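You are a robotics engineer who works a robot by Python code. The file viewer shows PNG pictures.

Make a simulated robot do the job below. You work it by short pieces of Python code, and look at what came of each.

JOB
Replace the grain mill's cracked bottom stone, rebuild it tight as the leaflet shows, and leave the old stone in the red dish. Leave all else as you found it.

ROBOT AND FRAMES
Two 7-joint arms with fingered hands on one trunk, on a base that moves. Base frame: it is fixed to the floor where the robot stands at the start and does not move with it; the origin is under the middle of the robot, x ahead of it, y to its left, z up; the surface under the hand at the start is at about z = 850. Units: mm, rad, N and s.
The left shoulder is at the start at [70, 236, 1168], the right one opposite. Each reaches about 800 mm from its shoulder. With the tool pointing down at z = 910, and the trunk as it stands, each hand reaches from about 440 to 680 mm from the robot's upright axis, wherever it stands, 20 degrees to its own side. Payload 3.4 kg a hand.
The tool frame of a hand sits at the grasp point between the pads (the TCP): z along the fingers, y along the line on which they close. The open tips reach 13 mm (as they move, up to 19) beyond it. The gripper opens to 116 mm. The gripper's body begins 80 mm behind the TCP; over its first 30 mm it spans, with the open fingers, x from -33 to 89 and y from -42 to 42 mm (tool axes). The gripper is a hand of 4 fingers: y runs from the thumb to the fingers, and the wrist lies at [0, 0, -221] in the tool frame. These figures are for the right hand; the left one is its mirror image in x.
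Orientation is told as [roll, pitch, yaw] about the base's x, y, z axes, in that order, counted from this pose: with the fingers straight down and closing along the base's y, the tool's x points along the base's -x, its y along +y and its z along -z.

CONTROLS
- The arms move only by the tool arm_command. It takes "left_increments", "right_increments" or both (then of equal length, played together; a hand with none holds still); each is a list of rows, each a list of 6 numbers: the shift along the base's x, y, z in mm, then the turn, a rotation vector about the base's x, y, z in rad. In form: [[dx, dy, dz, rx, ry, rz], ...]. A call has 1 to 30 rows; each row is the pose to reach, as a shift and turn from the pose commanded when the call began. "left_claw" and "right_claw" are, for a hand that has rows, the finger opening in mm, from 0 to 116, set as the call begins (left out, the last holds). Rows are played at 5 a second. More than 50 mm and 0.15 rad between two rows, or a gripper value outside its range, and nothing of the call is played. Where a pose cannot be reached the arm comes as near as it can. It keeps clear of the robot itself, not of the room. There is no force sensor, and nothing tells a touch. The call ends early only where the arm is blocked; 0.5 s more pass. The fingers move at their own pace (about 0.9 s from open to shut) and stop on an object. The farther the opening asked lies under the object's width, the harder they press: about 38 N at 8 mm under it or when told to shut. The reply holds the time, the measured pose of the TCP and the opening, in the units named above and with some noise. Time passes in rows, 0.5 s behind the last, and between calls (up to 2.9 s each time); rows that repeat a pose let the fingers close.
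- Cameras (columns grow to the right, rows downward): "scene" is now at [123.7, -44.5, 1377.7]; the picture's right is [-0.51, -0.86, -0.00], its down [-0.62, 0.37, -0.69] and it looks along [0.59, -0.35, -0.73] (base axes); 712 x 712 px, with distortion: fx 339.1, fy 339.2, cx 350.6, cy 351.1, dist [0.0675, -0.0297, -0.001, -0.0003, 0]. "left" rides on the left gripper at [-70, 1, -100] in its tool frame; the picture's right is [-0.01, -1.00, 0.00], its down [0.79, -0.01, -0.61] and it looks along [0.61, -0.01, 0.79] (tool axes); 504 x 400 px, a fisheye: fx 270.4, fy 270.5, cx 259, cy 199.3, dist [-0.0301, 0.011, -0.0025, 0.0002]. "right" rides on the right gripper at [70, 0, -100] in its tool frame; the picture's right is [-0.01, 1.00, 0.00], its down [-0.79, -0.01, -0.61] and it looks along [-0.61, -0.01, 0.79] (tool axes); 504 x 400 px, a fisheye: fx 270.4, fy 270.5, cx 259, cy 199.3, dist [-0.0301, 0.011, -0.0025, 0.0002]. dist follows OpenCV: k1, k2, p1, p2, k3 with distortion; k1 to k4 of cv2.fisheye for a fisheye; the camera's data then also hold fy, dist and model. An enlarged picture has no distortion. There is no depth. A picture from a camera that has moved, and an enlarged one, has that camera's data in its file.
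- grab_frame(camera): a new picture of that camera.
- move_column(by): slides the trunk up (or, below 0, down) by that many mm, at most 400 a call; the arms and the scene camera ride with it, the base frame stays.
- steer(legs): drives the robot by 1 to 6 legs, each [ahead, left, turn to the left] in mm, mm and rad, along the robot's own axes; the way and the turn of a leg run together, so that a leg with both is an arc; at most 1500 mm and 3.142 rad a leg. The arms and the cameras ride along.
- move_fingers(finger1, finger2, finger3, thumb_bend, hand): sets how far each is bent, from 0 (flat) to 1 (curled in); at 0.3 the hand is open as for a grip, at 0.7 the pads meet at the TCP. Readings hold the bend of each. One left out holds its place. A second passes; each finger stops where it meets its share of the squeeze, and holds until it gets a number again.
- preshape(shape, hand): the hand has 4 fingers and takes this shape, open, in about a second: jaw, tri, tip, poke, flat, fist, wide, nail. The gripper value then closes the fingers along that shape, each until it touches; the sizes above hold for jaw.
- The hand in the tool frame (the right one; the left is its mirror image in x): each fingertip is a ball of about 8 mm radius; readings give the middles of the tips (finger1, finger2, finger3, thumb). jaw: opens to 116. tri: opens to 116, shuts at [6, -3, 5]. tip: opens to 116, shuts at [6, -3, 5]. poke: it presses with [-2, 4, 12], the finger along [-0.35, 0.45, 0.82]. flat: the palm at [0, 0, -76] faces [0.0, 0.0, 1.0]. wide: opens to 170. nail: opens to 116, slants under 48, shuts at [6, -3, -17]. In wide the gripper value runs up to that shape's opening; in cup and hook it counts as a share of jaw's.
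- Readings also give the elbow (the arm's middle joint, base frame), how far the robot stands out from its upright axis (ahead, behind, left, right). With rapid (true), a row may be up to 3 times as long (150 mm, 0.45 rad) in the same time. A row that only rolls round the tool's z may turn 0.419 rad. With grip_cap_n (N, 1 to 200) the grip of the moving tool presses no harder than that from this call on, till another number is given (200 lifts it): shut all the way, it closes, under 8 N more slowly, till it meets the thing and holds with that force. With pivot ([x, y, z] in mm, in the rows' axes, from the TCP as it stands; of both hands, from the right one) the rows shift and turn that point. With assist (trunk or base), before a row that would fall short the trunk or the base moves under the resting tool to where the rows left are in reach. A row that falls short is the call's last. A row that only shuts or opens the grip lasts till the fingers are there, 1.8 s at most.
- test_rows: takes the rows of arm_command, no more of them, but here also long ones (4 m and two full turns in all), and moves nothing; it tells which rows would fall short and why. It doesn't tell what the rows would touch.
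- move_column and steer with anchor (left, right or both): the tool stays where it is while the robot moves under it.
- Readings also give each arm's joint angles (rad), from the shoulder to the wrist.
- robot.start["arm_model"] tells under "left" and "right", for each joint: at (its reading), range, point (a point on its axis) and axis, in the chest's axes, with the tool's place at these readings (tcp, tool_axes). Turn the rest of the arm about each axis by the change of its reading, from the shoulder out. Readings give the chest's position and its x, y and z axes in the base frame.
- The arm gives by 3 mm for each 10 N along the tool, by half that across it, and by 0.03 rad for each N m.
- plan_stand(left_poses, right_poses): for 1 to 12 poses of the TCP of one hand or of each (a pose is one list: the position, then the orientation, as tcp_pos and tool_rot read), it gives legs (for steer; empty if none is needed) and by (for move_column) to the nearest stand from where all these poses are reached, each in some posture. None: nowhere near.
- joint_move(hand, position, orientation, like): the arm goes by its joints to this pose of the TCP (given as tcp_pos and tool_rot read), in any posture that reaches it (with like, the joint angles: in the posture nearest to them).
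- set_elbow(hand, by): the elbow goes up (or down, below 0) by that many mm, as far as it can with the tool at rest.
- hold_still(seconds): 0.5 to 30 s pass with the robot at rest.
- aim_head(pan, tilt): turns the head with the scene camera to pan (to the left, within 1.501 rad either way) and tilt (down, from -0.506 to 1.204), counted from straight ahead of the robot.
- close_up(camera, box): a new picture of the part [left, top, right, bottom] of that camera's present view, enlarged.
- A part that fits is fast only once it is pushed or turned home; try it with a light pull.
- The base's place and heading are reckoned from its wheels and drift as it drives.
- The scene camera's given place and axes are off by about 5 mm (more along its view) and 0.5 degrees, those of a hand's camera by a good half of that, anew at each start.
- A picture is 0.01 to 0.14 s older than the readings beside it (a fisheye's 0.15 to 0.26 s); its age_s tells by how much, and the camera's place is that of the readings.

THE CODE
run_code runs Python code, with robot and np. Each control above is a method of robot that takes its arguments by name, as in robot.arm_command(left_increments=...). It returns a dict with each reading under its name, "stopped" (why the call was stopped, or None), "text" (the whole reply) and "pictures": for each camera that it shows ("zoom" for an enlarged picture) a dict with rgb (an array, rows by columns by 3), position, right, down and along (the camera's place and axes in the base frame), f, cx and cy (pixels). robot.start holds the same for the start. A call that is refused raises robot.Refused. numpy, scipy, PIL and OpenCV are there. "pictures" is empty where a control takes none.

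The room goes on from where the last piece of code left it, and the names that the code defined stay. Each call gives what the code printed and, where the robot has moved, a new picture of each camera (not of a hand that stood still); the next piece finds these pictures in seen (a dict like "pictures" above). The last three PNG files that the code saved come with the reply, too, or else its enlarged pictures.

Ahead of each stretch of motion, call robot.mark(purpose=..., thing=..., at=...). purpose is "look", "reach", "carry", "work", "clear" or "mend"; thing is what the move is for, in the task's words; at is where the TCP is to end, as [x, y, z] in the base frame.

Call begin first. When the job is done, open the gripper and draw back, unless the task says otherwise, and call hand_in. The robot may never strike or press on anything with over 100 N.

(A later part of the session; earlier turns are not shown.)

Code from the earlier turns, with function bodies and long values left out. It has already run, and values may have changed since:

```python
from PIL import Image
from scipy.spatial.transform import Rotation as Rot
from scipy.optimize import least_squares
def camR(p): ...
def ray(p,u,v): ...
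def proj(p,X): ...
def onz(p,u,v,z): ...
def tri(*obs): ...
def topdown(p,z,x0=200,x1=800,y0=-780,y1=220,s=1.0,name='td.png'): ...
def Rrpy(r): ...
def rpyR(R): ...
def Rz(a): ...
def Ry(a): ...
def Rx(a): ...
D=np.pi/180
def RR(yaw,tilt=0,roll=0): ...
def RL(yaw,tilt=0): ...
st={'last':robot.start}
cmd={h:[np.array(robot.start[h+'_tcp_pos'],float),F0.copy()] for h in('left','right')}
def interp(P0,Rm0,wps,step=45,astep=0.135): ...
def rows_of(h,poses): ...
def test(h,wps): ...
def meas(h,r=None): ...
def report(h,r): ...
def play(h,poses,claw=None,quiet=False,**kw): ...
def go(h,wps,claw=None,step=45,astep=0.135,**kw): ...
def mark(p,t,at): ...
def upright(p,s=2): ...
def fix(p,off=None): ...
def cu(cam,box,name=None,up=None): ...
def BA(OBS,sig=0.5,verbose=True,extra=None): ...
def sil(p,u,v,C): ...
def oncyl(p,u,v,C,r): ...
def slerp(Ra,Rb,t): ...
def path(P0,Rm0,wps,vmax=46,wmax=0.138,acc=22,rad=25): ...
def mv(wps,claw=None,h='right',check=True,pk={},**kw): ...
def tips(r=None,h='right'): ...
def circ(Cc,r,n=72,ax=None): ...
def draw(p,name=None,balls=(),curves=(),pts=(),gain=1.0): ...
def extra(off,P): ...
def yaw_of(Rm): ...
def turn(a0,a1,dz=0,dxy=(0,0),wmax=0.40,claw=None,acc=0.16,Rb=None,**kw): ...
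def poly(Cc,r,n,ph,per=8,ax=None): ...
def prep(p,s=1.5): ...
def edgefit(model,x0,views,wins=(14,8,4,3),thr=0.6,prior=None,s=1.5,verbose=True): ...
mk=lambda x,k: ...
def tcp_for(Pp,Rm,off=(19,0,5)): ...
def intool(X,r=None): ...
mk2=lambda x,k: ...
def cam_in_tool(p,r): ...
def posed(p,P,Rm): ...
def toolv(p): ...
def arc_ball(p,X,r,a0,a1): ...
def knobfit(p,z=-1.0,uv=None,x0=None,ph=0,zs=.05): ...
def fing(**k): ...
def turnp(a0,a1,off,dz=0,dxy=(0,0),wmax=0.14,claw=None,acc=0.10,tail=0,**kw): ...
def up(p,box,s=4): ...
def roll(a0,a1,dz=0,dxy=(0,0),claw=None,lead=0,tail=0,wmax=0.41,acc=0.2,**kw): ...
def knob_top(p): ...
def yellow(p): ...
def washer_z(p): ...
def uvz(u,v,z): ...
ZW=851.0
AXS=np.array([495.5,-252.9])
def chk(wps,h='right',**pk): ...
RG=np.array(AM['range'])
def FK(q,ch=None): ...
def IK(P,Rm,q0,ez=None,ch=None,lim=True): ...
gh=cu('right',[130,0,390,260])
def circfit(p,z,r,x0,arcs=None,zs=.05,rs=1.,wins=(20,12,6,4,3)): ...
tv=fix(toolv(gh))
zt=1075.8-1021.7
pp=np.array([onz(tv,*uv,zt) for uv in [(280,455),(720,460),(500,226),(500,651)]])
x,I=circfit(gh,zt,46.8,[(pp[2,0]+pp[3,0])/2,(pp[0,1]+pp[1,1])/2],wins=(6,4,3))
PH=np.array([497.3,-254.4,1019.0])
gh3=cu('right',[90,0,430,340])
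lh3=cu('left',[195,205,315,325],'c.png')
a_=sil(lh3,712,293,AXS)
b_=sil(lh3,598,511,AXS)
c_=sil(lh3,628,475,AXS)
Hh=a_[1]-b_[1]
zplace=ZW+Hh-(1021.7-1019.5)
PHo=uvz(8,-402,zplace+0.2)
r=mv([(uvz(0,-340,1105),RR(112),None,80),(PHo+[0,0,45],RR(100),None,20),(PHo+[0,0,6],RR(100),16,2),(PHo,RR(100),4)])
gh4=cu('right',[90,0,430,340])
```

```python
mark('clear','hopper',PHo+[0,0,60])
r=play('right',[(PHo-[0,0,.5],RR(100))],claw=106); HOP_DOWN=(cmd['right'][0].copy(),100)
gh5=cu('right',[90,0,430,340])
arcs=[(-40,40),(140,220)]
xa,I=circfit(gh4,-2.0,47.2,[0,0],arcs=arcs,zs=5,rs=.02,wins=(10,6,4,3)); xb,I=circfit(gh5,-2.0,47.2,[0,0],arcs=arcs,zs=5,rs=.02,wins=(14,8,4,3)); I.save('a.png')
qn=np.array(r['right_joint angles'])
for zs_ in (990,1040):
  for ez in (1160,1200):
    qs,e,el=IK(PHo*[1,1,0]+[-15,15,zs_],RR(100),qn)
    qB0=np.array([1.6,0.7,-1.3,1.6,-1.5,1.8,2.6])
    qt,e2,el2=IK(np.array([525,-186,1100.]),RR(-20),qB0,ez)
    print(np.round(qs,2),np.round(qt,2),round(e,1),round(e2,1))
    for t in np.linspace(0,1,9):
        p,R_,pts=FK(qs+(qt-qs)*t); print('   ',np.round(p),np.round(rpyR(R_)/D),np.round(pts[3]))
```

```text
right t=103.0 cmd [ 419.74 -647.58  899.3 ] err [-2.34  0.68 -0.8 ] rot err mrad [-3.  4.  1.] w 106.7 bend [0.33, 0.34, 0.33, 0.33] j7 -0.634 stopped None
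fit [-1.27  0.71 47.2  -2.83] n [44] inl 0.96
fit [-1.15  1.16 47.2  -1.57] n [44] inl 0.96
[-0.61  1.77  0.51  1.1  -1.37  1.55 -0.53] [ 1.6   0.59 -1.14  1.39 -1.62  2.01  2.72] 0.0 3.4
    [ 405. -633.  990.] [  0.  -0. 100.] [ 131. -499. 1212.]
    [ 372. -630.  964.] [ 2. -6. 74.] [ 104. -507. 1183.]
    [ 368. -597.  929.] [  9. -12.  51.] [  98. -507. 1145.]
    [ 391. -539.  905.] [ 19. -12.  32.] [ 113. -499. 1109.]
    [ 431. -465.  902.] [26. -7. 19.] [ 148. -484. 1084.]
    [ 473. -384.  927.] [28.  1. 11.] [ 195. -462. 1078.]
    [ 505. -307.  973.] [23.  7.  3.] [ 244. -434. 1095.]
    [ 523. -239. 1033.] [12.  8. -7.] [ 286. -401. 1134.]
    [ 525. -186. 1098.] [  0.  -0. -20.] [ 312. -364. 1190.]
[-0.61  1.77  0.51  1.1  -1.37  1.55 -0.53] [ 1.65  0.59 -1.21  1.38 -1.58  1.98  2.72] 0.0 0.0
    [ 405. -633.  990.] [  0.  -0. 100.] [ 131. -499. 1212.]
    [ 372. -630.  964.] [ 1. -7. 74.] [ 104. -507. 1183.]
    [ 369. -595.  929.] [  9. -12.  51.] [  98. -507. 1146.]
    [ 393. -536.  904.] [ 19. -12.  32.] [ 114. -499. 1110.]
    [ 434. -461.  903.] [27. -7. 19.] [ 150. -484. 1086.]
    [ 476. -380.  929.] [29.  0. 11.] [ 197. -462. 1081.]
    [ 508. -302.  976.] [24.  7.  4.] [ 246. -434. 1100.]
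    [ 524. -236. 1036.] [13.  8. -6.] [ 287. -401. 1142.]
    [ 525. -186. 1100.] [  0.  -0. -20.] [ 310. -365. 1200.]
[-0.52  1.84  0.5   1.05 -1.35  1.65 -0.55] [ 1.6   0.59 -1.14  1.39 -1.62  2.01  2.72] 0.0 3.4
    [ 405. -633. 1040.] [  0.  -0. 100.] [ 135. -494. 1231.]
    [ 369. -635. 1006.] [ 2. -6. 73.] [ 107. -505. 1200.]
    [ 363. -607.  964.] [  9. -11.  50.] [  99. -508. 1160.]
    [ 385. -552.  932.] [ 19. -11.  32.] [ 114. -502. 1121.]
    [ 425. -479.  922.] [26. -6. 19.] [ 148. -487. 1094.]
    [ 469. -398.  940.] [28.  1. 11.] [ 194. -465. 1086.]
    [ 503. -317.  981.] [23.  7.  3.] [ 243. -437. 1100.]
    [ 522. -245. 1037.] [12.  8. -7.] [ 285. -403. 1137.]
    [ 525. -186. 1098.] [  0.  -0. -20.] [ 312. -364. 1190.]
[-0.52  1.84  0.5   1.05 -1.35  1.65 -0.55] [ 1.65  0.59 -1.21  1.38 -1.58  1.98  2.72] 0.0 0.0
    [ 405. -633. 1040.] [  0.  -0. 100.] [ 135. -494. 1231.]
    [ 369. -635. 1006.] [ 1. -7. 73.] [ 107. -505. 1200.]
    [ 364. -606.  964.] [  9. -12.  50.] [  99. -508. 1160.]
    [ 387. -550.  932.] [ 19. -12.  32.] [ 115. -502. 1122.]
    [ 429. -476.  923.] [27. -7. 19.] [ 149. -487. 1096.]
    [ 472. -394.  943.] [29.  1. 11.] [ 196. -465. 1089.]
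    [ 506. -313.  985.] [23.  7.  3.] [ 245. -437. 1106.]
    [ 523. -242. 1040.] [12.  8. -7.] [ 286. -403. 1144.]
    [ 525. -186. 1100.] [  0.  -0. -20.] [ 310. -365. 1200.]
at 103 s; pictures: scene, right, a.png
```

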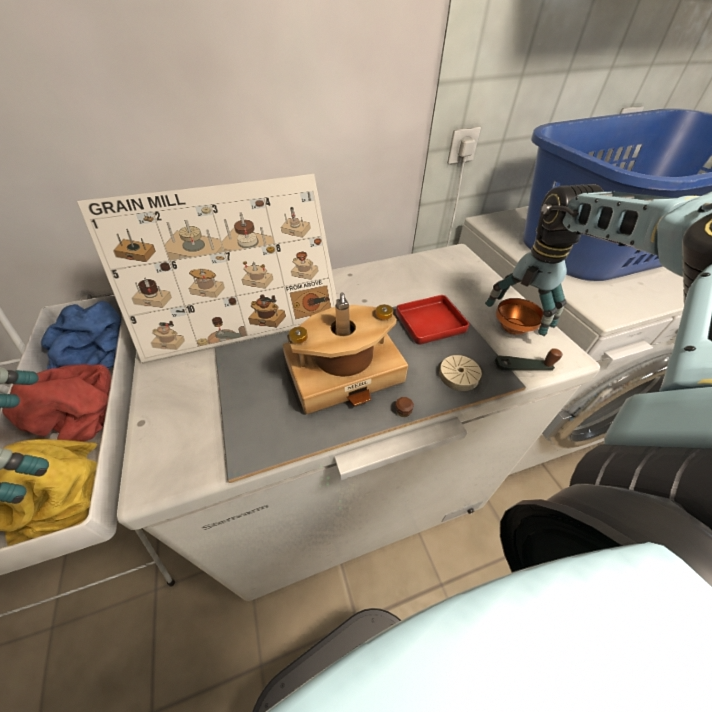

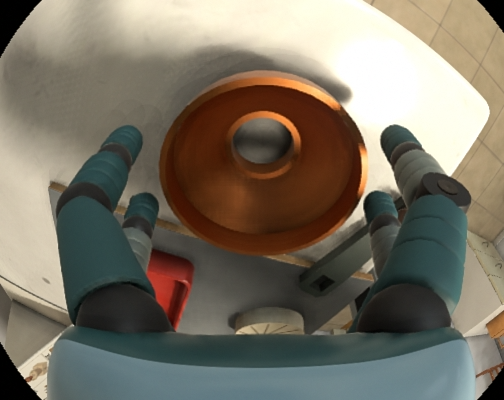

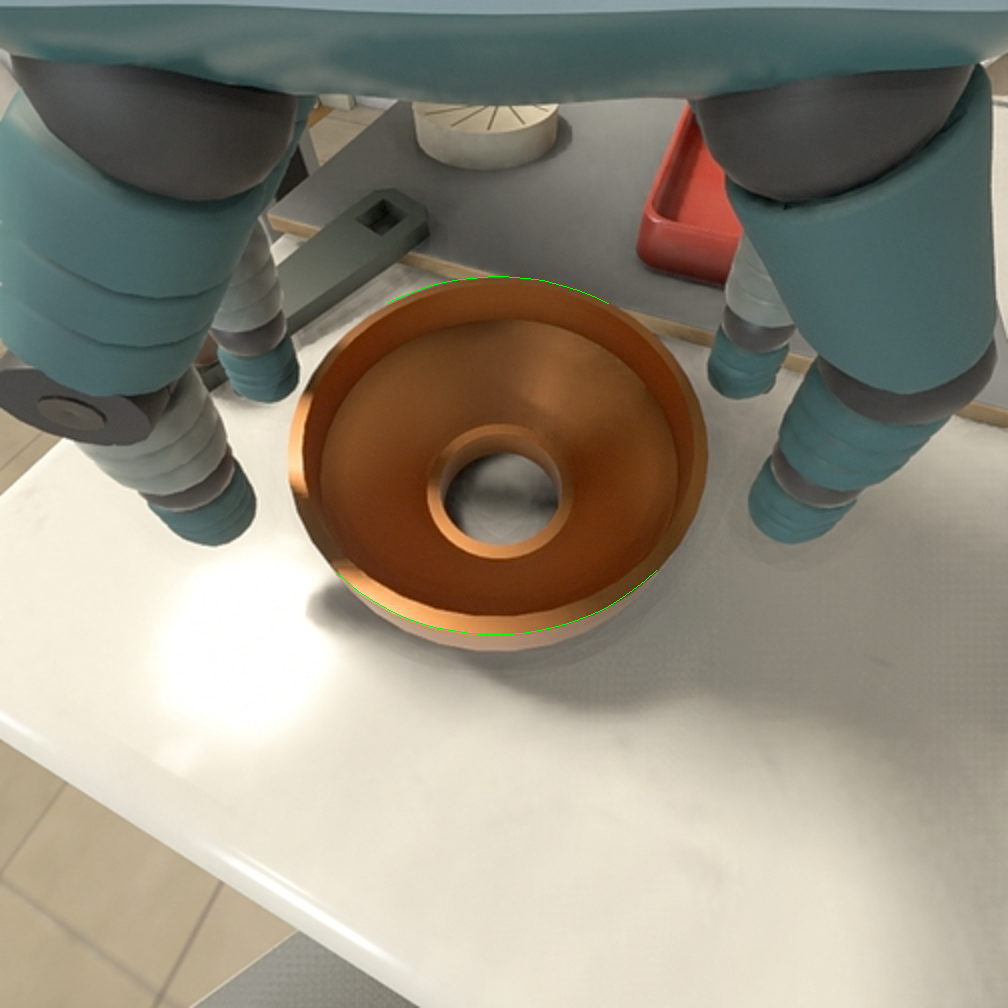

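```python
def jpath(qs,qt):
    Ps=np.array([FK(qs+(qt-qs)*t)[0] for t in np.linspace(0,1,21)]); return Ps
Pst=np.array([395,-625,985.]); qs,e,el=IK(Pst,RR(90),qn); print(np.round(qs,2),e)
for Pe in ([400,-560,1030],[420,-500,1060],[440,-450,1080],[400,-450,1060],[460,-400,1100]):
  for j1 in (1.0,1.4,1.8,2.2):
    def res(q):
        p,R_,pts=FK(q); return np.r_[p-Pe,300*Rot.from_matrix(R_@RR(0).T).as_rotvec(),100*(q[0]-j1)]
    s=least_squares(res,[j1,1.2,-j1+.3,1.5,-1.5,1.7,1.5],bounds=(RG[:,0],RG[:,1])); qt=s.x
    Ps=jpath(qs,qt); d=(np.array(Pe)-Pst); d/=np.linalg.norm(d); dev=np.linalg.norm(np.cross(Ps-Pst,d),axis=1).max()
    print(Pe,j1,np.round(qt,2),'e %.1f'%np.linalg.norm(s.fun),'minz %.0f dev %.0f'%(Ps[:,2].min(),dev))
```

```text
[-0.62  1.67  0.63  1.2  -1.49  1.61 -0.31] 4.9970224816214955e-06
[400, -560, 1030] 1.0 [ 1.    1.51 -0.72  1.45 -1.64  1.85  1.48] e 0.0 minz 985 dev 17
[400, -560, 1030] 1.4 [ 1.4   1.53 -1.14  1.45 -1.61  1.83  1.49] e 0.0 minz 985 dev 19
[400, -560, 1030] 1.8 [ 1.8   1.53 -1.56  1.45 -1.59  1.81  1.49] e 0.0 minz 985 dev 21
[400, -560, 1030] 2.2 [ 2.2   1.53 -1.97  1.45 -1.57  1.8   1.49] e 0.0 minz 985 dev 22
[420, -500, 1060] 1.0 [ 1.01  1.38 -0.57  1.56 -1.69  2.01  1.67] e 2.2 minz 985 dev 21
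[420, -500, 1060] 1.4 [ 1.4   1.43 -1.04  1.55 -1.6   1.94  1.68] e 0.0 minz 985 dev 19
[420, -500, 1060] 1.8 [ 1.8   1.45 -1.48  1.55 -1.55  1.89  1.68] e 0.0 minz 985 dev 21
[420, -500, 1060] 2.2 [ 2.2   1.44 -1.93  1.55 -1.5   1.84  1.67] e 0.0 minz 985 dev 29
[440, -450, 1080] 1.0 [ 1.09  1.32 -0.63  1.66 -1.65  2.01  1.83] e 20.8 minz 985 dev 27
[440, -450, 1080] 1.4 [ 1.41  1.31 -0.98  1.59 -1.61  2.01  1.83] e 2.8 minz 985 dev 30
[440, -450, 1080] 1.8 [ 1.8   1.34 -1.44  1.58 -1.51  1.93  1.83] e 0.0 minz 985 dev 35
[440, -450, 1080] 2.2 [ 2.2   1.33 -1.91  1.58 -1.42  1.84  1.82] e 0.0 minz 978 dev 48
[400, -450, 1060] 1.0 [ 1.    1.45 -0.61  1.77 -1.55  1.97  1.87] e 0.0 minz 985 dev 10
[400, -450, 1060] 1.4 [ 1.4   1.49 -1.05  1.77 -1.51  1.92  1.86] e 0.0 minz 985 dev 9
[400, -450, 1060] 1.8 [ 1.8   1.5  -1.47  1.77 -1.48  1.89  1.86] e 0.0 minz 985 dev 12
[400, -450, 1060] 2.2 [ 2.2   1.5  -1.89  1.77 -1.46  1.87  1.86] e 0.0 minz 985 dev 17
[460, -400, 1100] 1.0 [ 1.22  1.23 -0.73  1.7  -1.63  2.01  1.97] e 39.2 minz 985 dev 40
[460, -400, 1100] 1.4 [ 1.5   1.21 -1.04  1.61 -1.58  2.01  1.97] e 16.4 minz 982 dev 45
[460, -400, 1100] 1.8 [ 1.8   1.2  -1.39  1.57 -1.48  1.96  1.96] e 0.0 minz 976 dev 52
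[460, -400, 1100] 2.2 [ 2.2   1.19 -1.9   1.57 -1.34  1.83  1.94] e 0.0 minz 966 dev 69
at 103 s; pictures: none, as the robot has not moved
```

```python
P0=cmd['right'][0].copy()
r=mv([(P0+[0,0,35],RR(100),25,15),(Pst,RR(90))])
qs=np.array(r['right_joint angles']); Pe=np.array([405,-445,1060.]); Re=RR(-20)
def res(q):
    p,R_,pts=FK(q); return np.r_[p-Pe,300*Rot.from_matrix(R_@Re.T).as_rotvec(),100*(q[0]-1.6)]
qt=least_squares(res,[1.6,1.4,-1.3,1.7,-1.5,1.9,2.1],bounds=(RG[:,0],RG[:,1])).x
Ps=jpath(qs,qt); print(qs,np.round(qt,2)); print(np.round(Ps[::3]))
assert Ps[:,2].min()>965 and Ps[:,0].max()<440
mark('reach','right nut',[481,-329,1000])
r=robot.joint_move(hand='right',position=Pe.tolist(),orientation=rpyR(Re).tolist(),like=[float(v) for v in qt]); st['last']=r
cmd['right']=[Pe.copy(),Re.copy()]; report('right',r); print(r['right_joint angles'],r['right_elbow'],r['chest position'])
```

```text
right t=104.5 cmd [ 395. -625.  985.] err [-0.6  0.4 -2.2] rot err mrad [-4. -2.  3.] w 106.7 bend [0.33, 0.34, 0.33, 0.33] j7 -0.298 stopped None
[-0.41  1.67  0.4   1.23 -1.48  1.59 -0.3 ] [ 1.6   1.47 -1.26  1.77 -1.5   1.9   2.23]
[[ 393. -623.  984.]
 [ 389. -603.  991.]
 [ 389. -578.  996.]
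 [ 392. -549. 1002.]
 [ 398. -518. 1013.]
 [ 403. -488. 1027.]
 [ 405. -461. 1046.]]
right t=108.0 cmd [ 405. -445. 1060.] err [-1.3 -0.7 -0.2] rot err mrad [5. 1. 3.] w 106.7 bend [0.33, 0.34, 0.33, 0.33] j7 2.232 stopped None
[0.799, 1.426, -0.442, 1.801, -1.583, 1.944, 2.232] [124.0, -506.6, 1170.8] [3.0, -0.6, 1189.5]
at 108 s; pictures: scene, right
```

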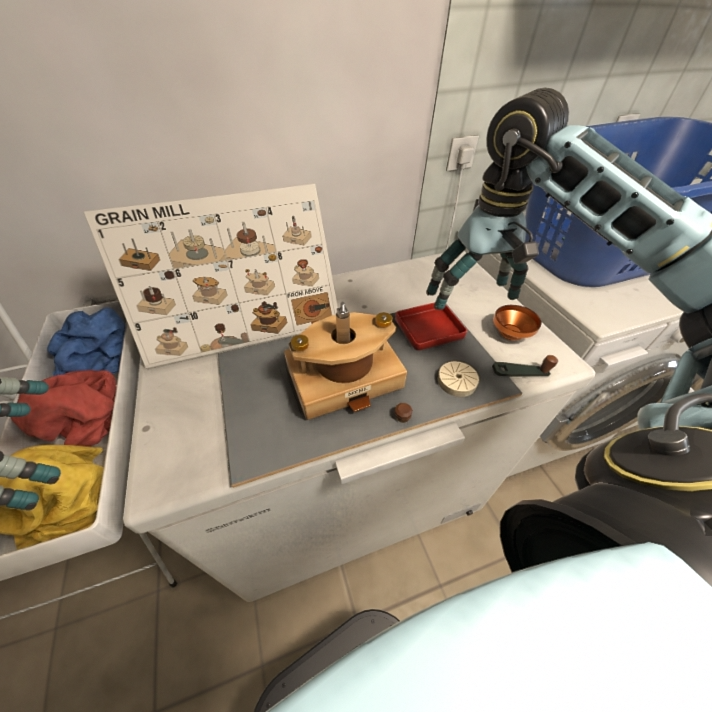

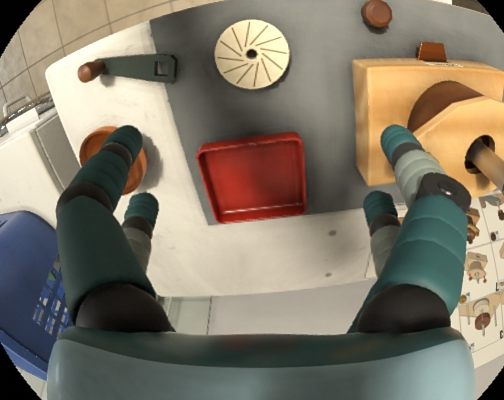

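```python
gd=cu('right',[170,0,400,230],'a.png'); gd_r=st['last']
ln=cu('left',[205,190,305,290],'b.png'); sn=cu('scene',[280,285,400,405],'c.png')
print(r['left_tcp_pos'],r['left_tool_rot'])
for T_,yaw in [([500,-335,1003],-20),([530,-182,1003],-14),(uvz(-80,205,875),78),(uvz(80,175,915),78)]:
    T_=np.array(T_,float); print(T_,chk([(np.array([490,-330,1080]),RR(-20)),(np.r_[T_[:2],1080],RR((yaw-20)/2)),(T_,RR(yaw))]))
```

```text
[469.0, 161.0, 1050.6] [0.001, 0.608, 1.642]
[ 500. -335. 1003.] every row is in reach
[ 530. -182. 1003.] every row is in reach
[459.87 -35.55 875.  ] every row is in reach
[610.14 -98.16 915.  ] every row is in reach
at 108 s; pictures: scene, a.png, b.png, c.png
```

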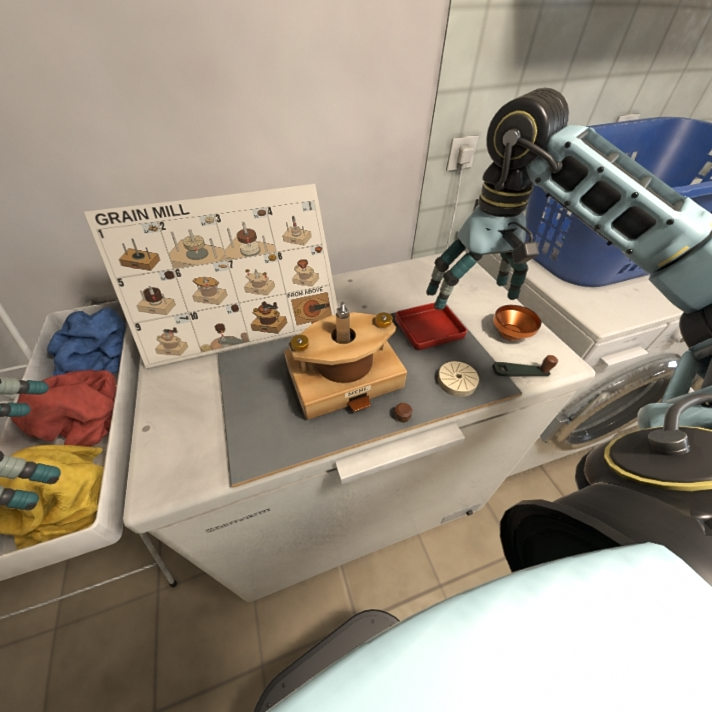

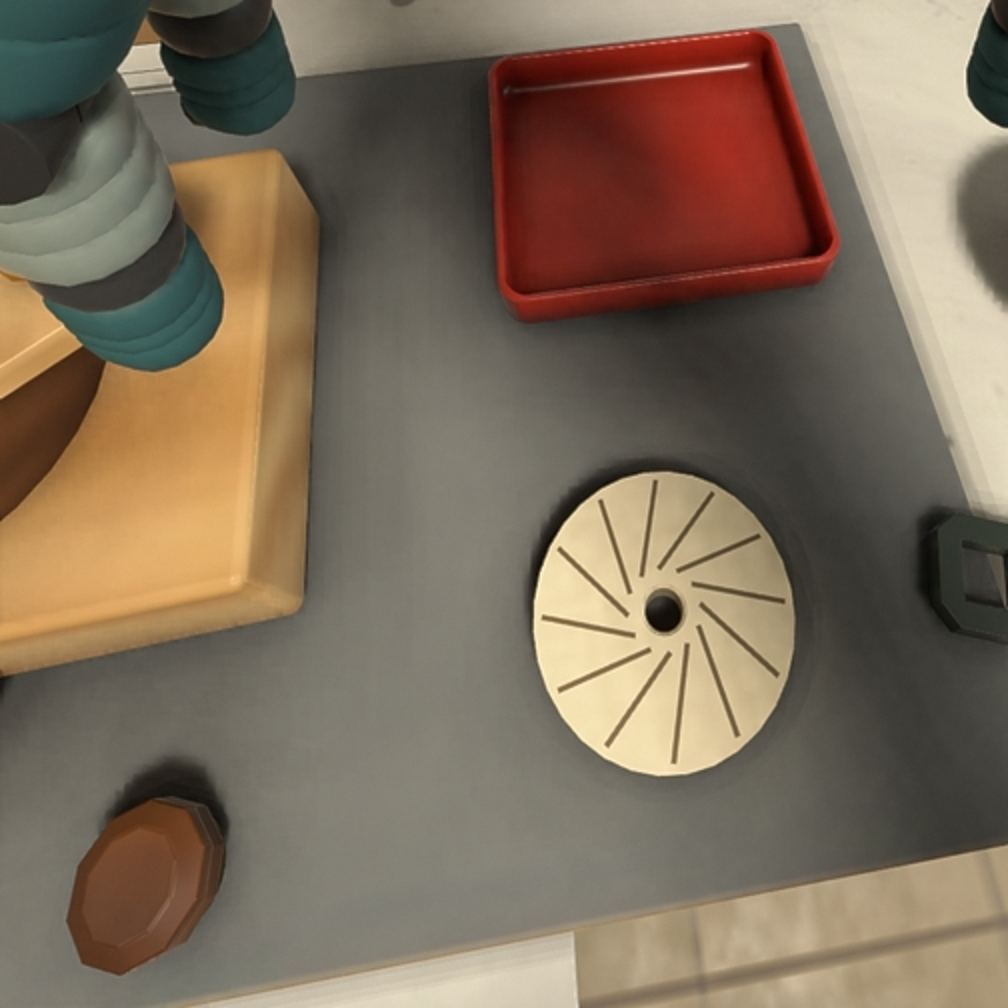

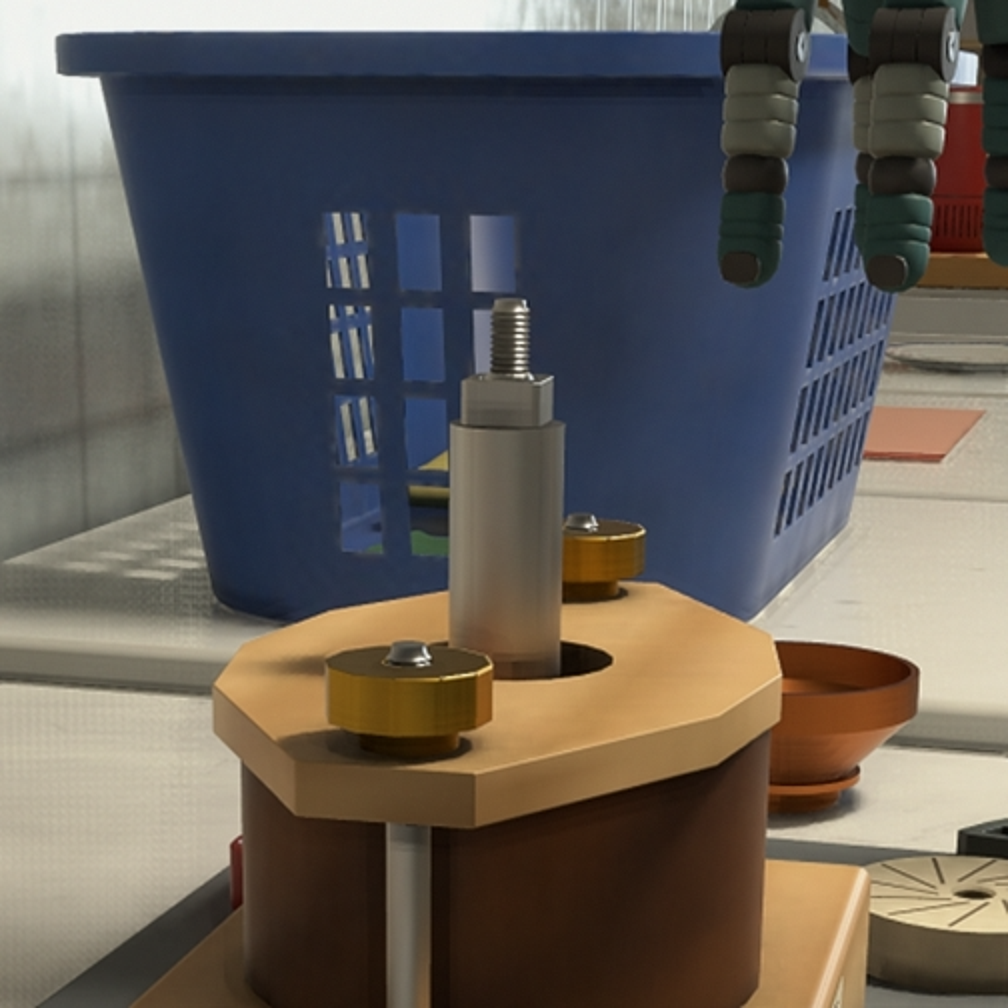

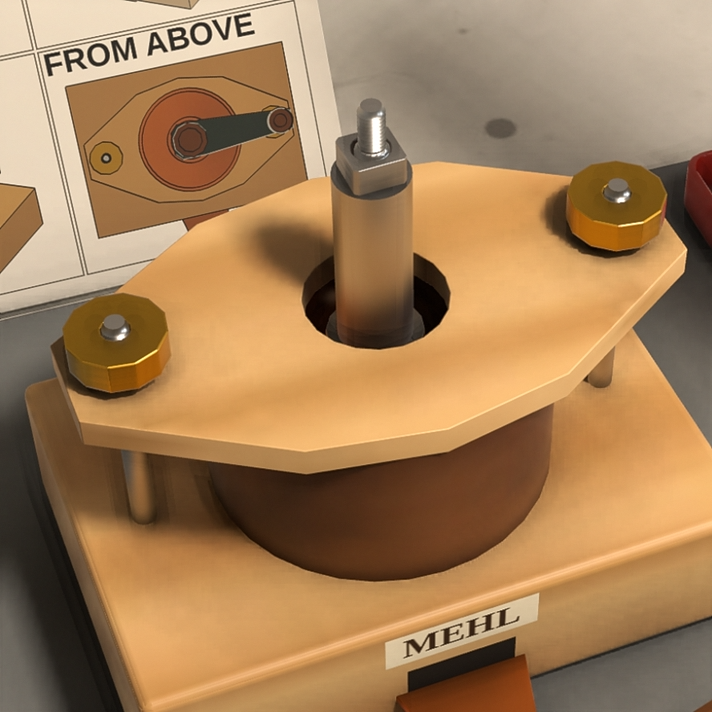

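```python
SL=tri((fix(sn),115,323),(fix(ln),409,644)); SR=tri((fix(sn),617,185),(fix(ln),582,517)); SPN=tri((fix(sn),371,104),(fix(ln),511,301)); print(SL,SR,SPN)
res_=[]
for S_ in (SL[0],SR[0]):
    best=None
    for ph in (0,10,20):
        m=lambda x,k:[poly([x[0],x[1],S_[2]-3.2],x[2],12,x[3]*D,per=5)]
        x=edgefit(m,[S_[0],S_[1],14.6,ph],[sn],wins=(5,3,2),prior=[2,2,.5,20],s=1.0)
    res_.append(m(x,0)[0])
I=draw(sn,curves=res_); I.resize((1424,1424),Image.BICUBIC).save('a.png')
```

```text
(array([ 506.81, -176.03, 1000.43]), [0.45, 0.45]) (array([ 481.85, -329.33,  999.78]), [0.53, 0.53]) (array([ 494.54, -252.54, 1054.06]), [0.16, 0.16])
fit [ 506.74 -175.77   14.91   -3.54] n [60] inl 0.94
fit [ 507.05 -175.86   14.7     5.64] n [59] inl 0.94
fit [ 507.28 -175.94   14.6    27.06] n [61] inl 0.91
fit [ 482.34 -329.97   15.     -1.16] n [58] inl 0.94
fit [ 482.62 -330.05   14.81    5.11] n [60] inl 0.86
fit [ 482.9  -329.94   14.59   28.04] n [60] inl 0.91
at 108 s; pictures: a.png
```

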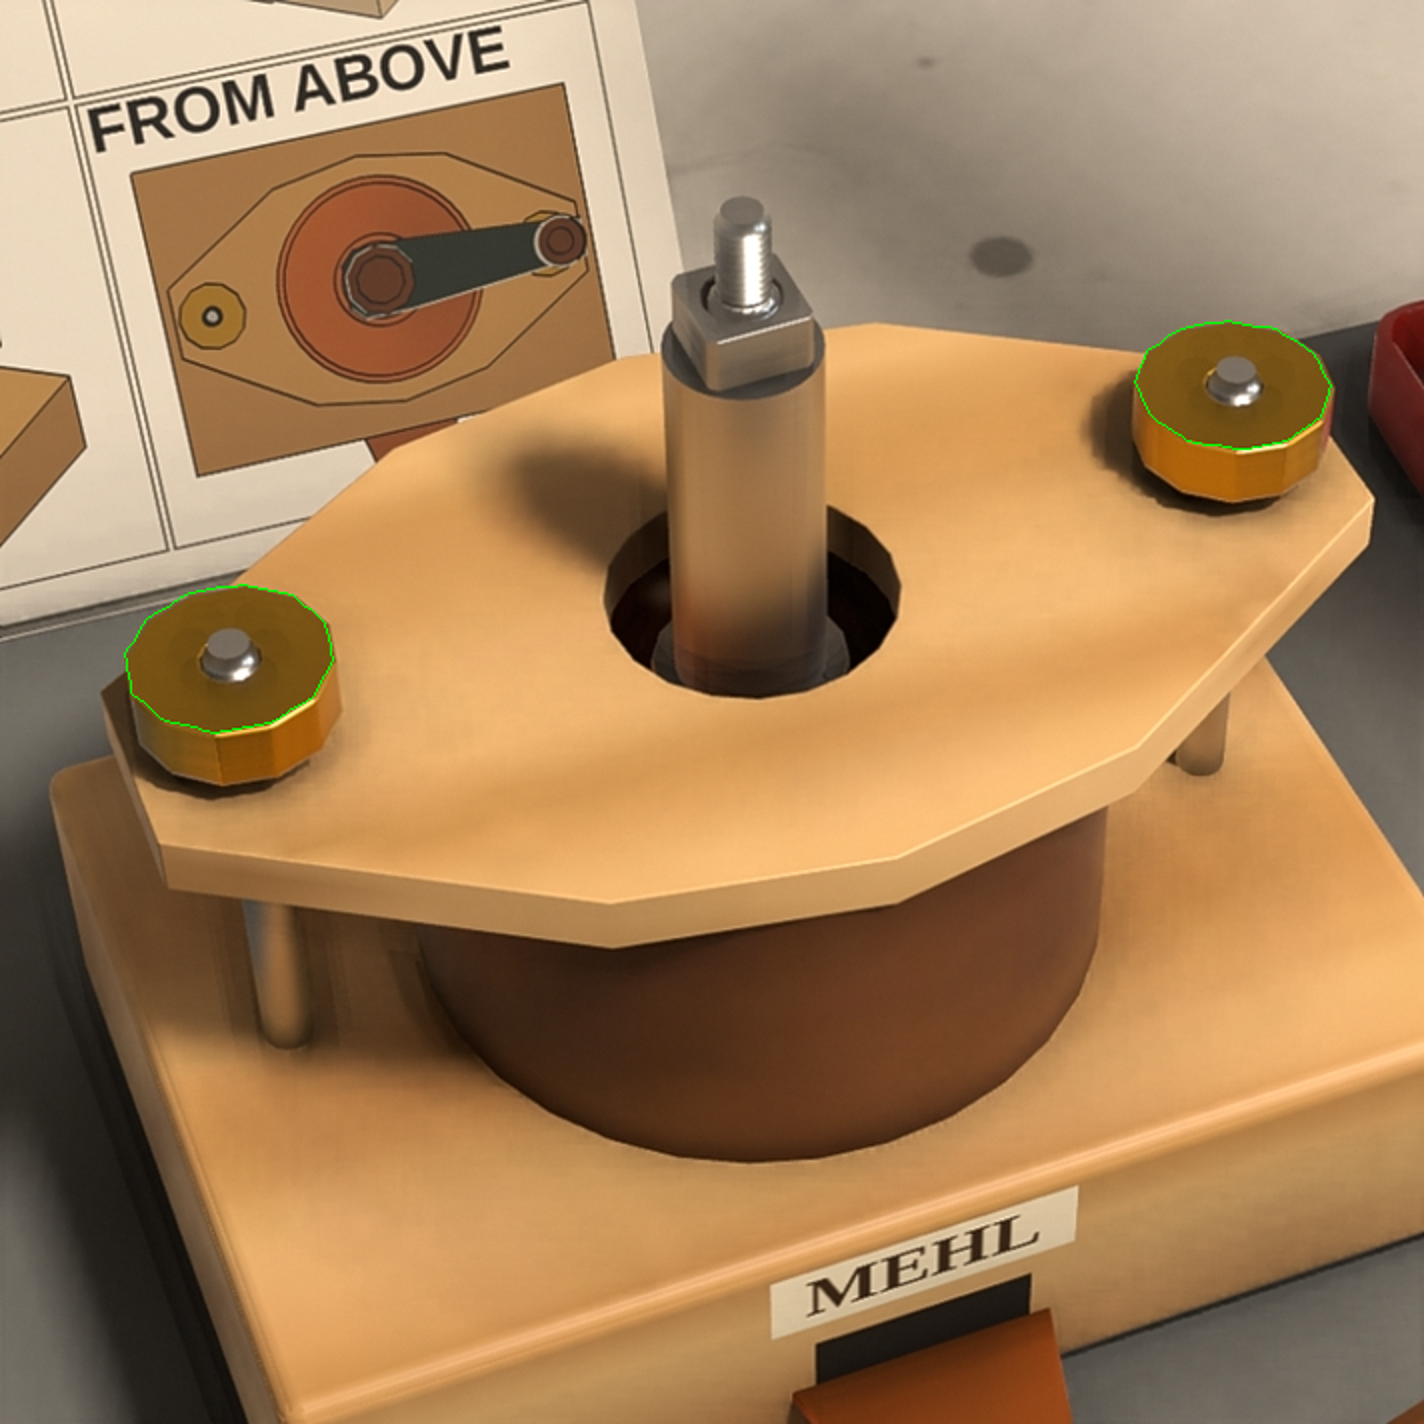

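```python
NR=np.array([482.4,-329.8]); NL=np.array([507.3,-176.0])
ERR=np.array([-1.2,0.3,0.0])
Pn=tcp_for([*NR,994.5],RR(-47),(19,0,5.5))-ERR
mark('reach','right nut',Pn)
wps=[(Pn+[0,0,55],RR(-45),None,25),(Pn+[0,0,24],RR(-47),14)]
print(Pn,chk(wps+[(Pn,RR(-47))]))
r=mv(wps,claw=46); print(r['right_joint angles'],r['chest position'])
gn=cu('right',[170,20,350,200]); draw(toolv(gn),'a.png',gain=1.3)
ln2=cu('left',[205,190,305,290],'b.png')
```

```text
[ 496.56 -344.   1000.  ] every row is in reach
right t=109.9 cmd [ 496.56 -344.   1024.  ] err [-0.66  0.3  -0.1 ] rot err mrad [-2. -5.  3.] w 45.5 bend [0.54, 0.54, 0.55, 0.54] j7 2.899 stopped None
[1.257, 1.04, -0.979, 1.623, -1.723, 1.888, 2.899] [2.7, -1.2, 1188.5]
at 110 s; pictures: scene, right, a.png, b.png
```

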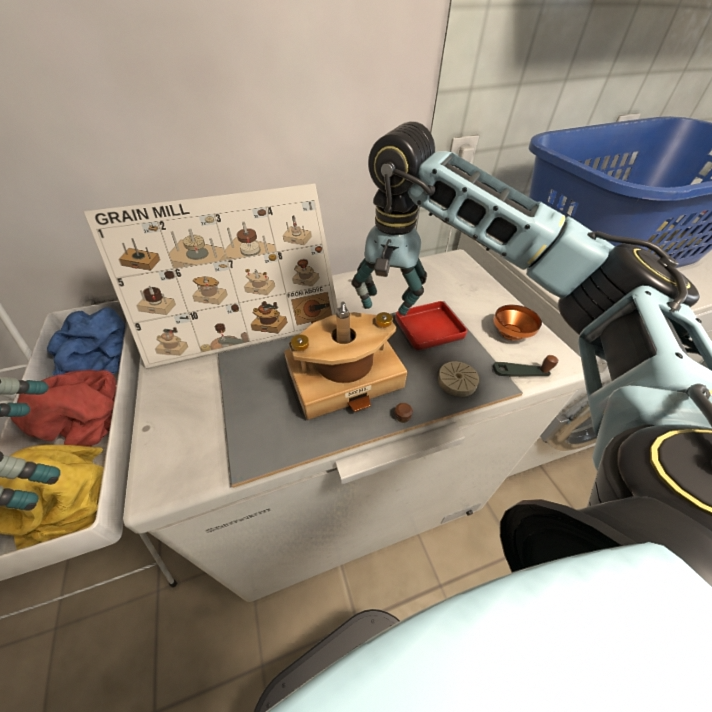

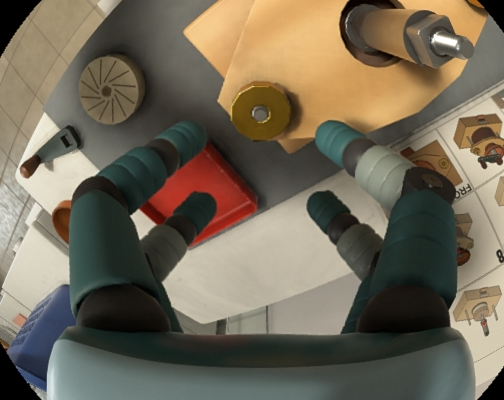

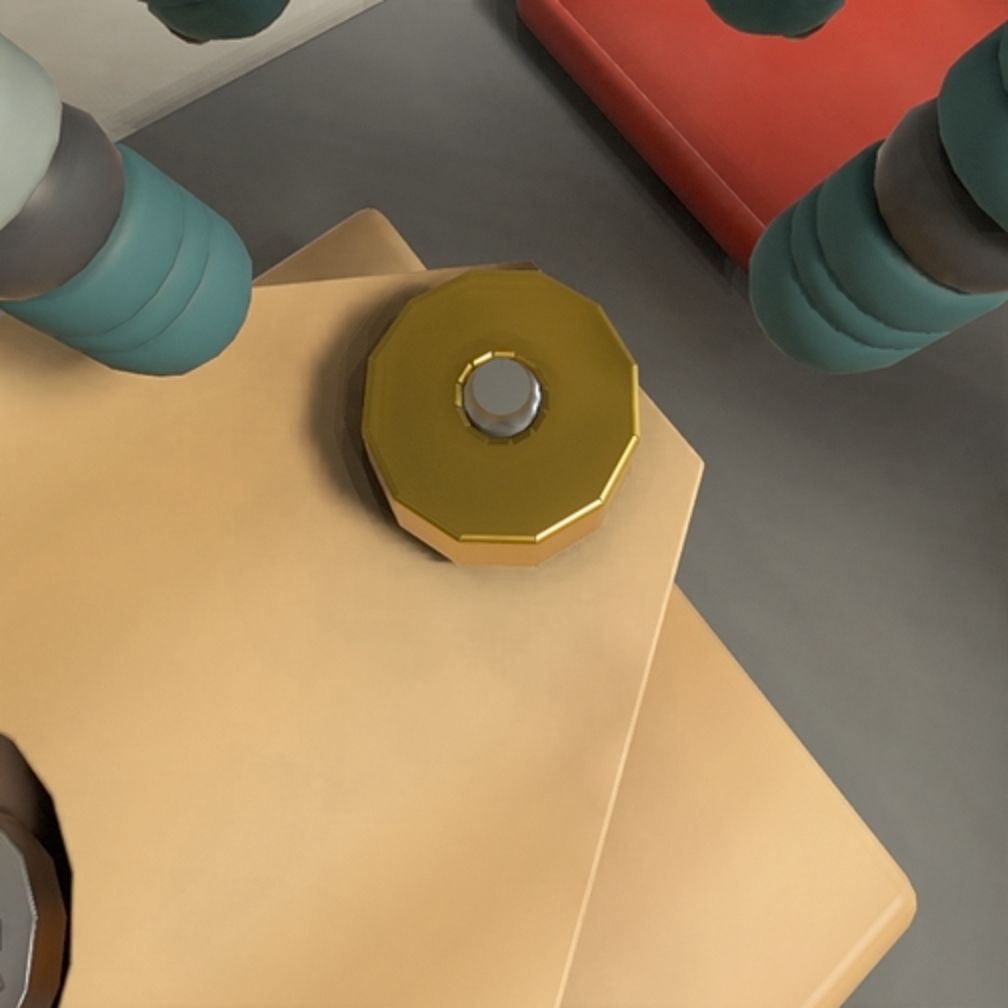

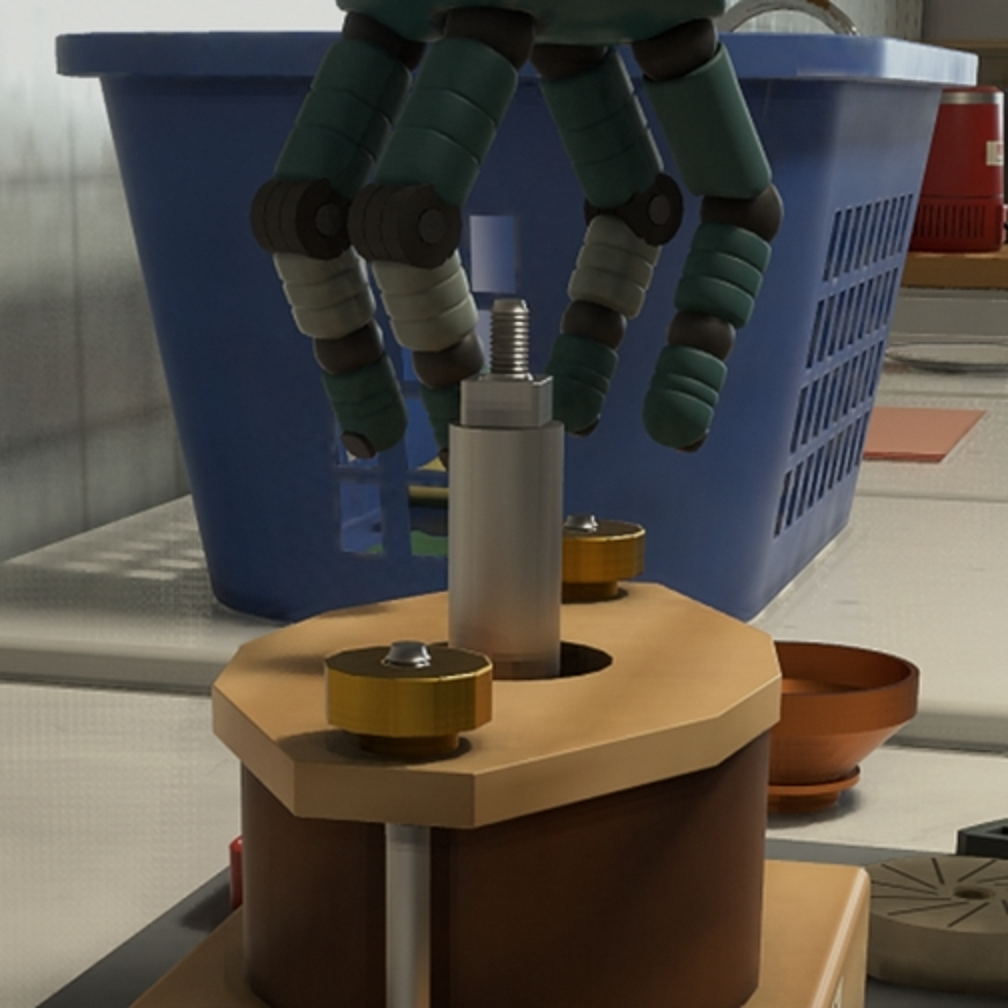

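```python
def nutfit(p,z,uv,ph=15,zs=.05,rs=1.,wins=(14,8,4,3),r0=14.7):
    tv=toolv(p); x0=onz(fix(tv),*uv,z)
    m=lambda x,k:[poly([x[0],x[1],x[4]],x[2],12,x[3]*D,per=6)]
    x=edgefit(m,[x0[0],x0[1],r0,ph,z],[tv],prior=[3,3,rs,10,zs],wins=wins)
    return x,draw(tv,curves=m(x,0),gain=1.3)
x,I=nutfit(gn,1024.3-997.2,(501,400))
corr=RR(-47)@np.array([x[0]-19,x[1],0]); print(corr)
Pn2=Pn+corr*[1,1,0]
r=mv([(Pn2+[0,0,12],RR(-47),12),(Pn2,RR(-47),8)])
r=play('right',[(Pn2,RR(-47))],claw=12,grip_cap_n=200); print(r['right_fingertips'],r['chest position'])
gn2=cu('right',[170,40,350,220]); x,I=nutfit(gn2,2.8,(501,400)); I.save('a.png')
ln3=cu('left',[205,190,305,290],'b.png')
```

```text
fit [21.49 -0.14 14.77 16.88 27.1 ] n [70] inl 0.63
[-1.8   1.73  0.  ]
right t=110.9 cmd [ 494.76 -342.27 1000.  ] err [-0.46 -0.93  0.8 ] rot err mrad [-1. -4.  3.] w 45.5 bend [0.54, 0.54, 0.54, 0.54] j7 2.902 stopped None
right t=112.3 cmd [ 494.76 -342.27 1000.  ] err [-2.66  3.87  3.6 ] rot err mrad [ 4.  1. -1.] w 21.0 bend [0.7, 0.73, 0.73, 0.64] j7 2.908 stopped None
[[19.1, 11.6, 0.8], [-19.3, 3.7, -0.8], [-18.6, -4.8, -0.2], [18.9, -10.9, 0.7]] [0.7, 1.1, 1188.0]
fit [19.36  0.39 14.65 26.09  2.8 ] n [33] inl 0.61
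at 112 s; pictures: scene, right, a.png, b.png
```

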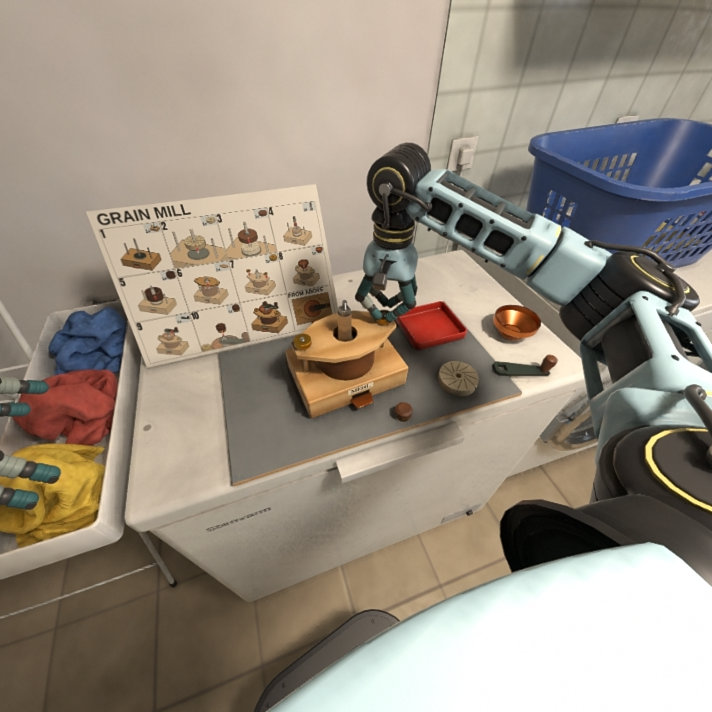

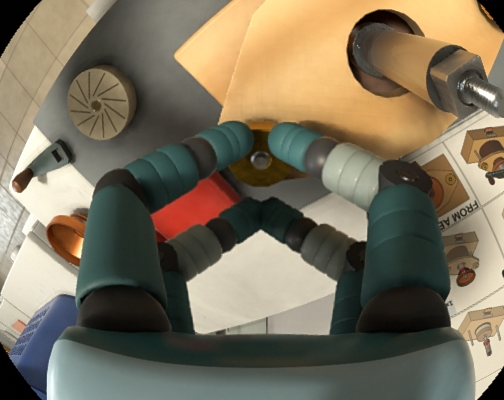

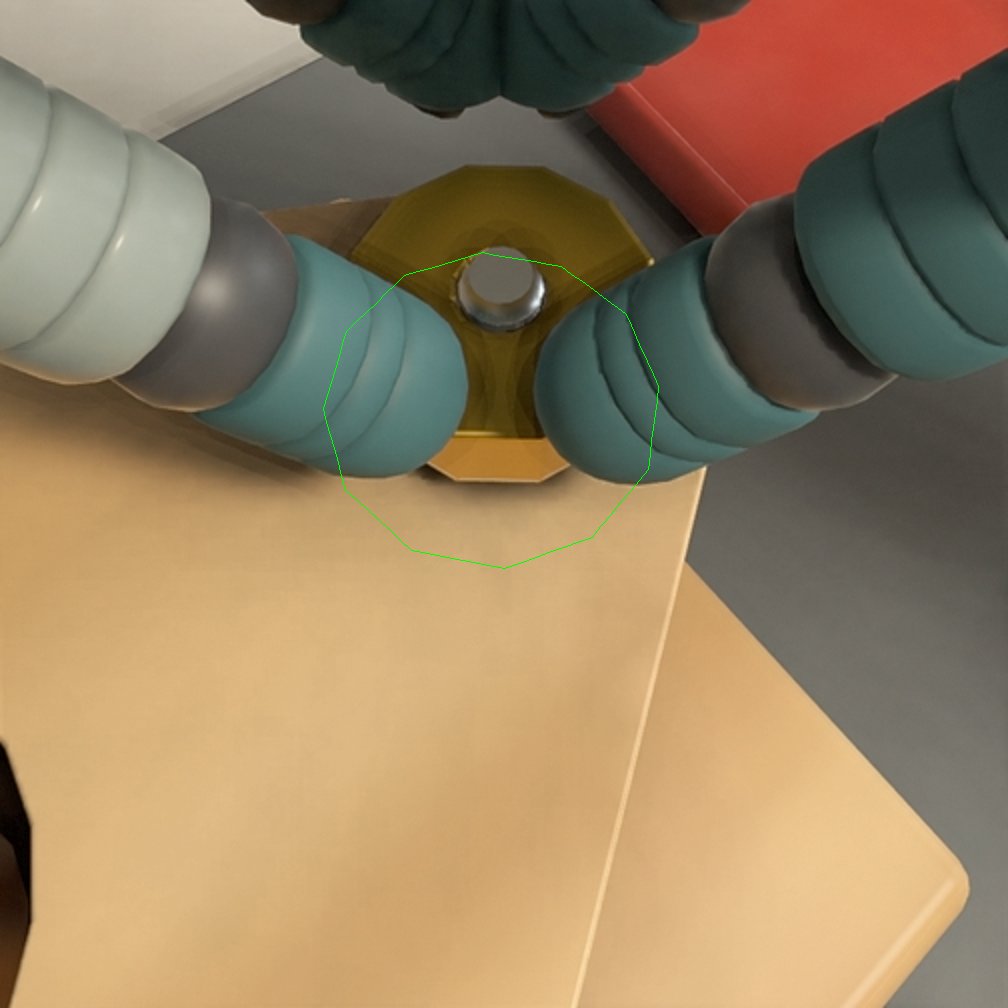

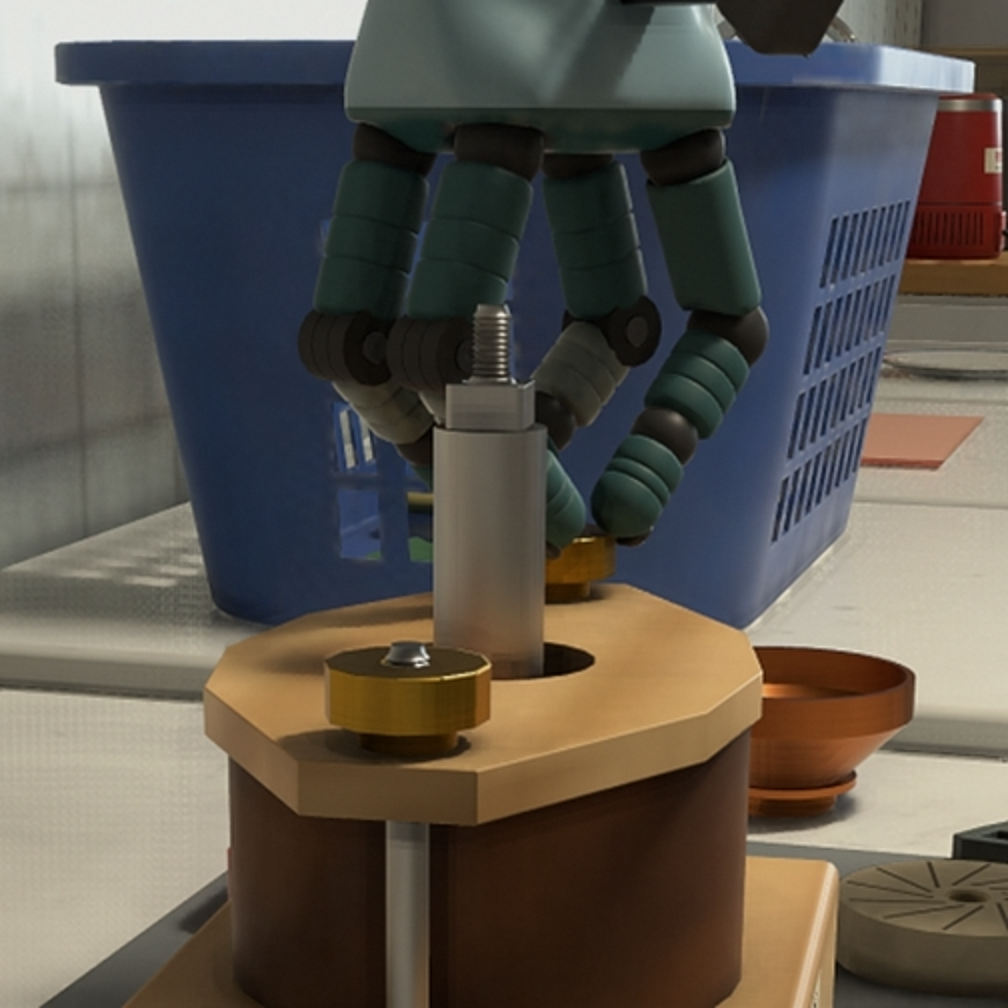

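```python
mark('mend','right nut',Pn2)
r=play('right',[(Pn2,RR(-47))],claw=48); print(r['right_fingertips'],r['chest position'])
gn2=cu('right',[170,60,350,240]); draw(toolv(gn2),'a.png',gain=1.3)
ln3=cu('left',[205,190,305,290],'b.png'); sn2=cu('scene',[280,285,400,405],'c.png')
```

```text
right t=113.6 cmd [ 494.76 -342.27 1000.  ] err [ 0.94 -0.03 -0.4 ] rot err mrad [ 0.  0. -4.] w 48.4 bend [0.53, 0.54, 0.54, 0.53] j7 2.908 stopped None
[[19.0, 32.9, 5.0], [-18.8, 31.7, 4.2], [-19.1, -31.9, 5.2], [18.0, -32.0, 5.0]] [5.2, 0.8, 1188.3]
at 114 s; pictures: scene, right, a.png, b.png, c.png
```

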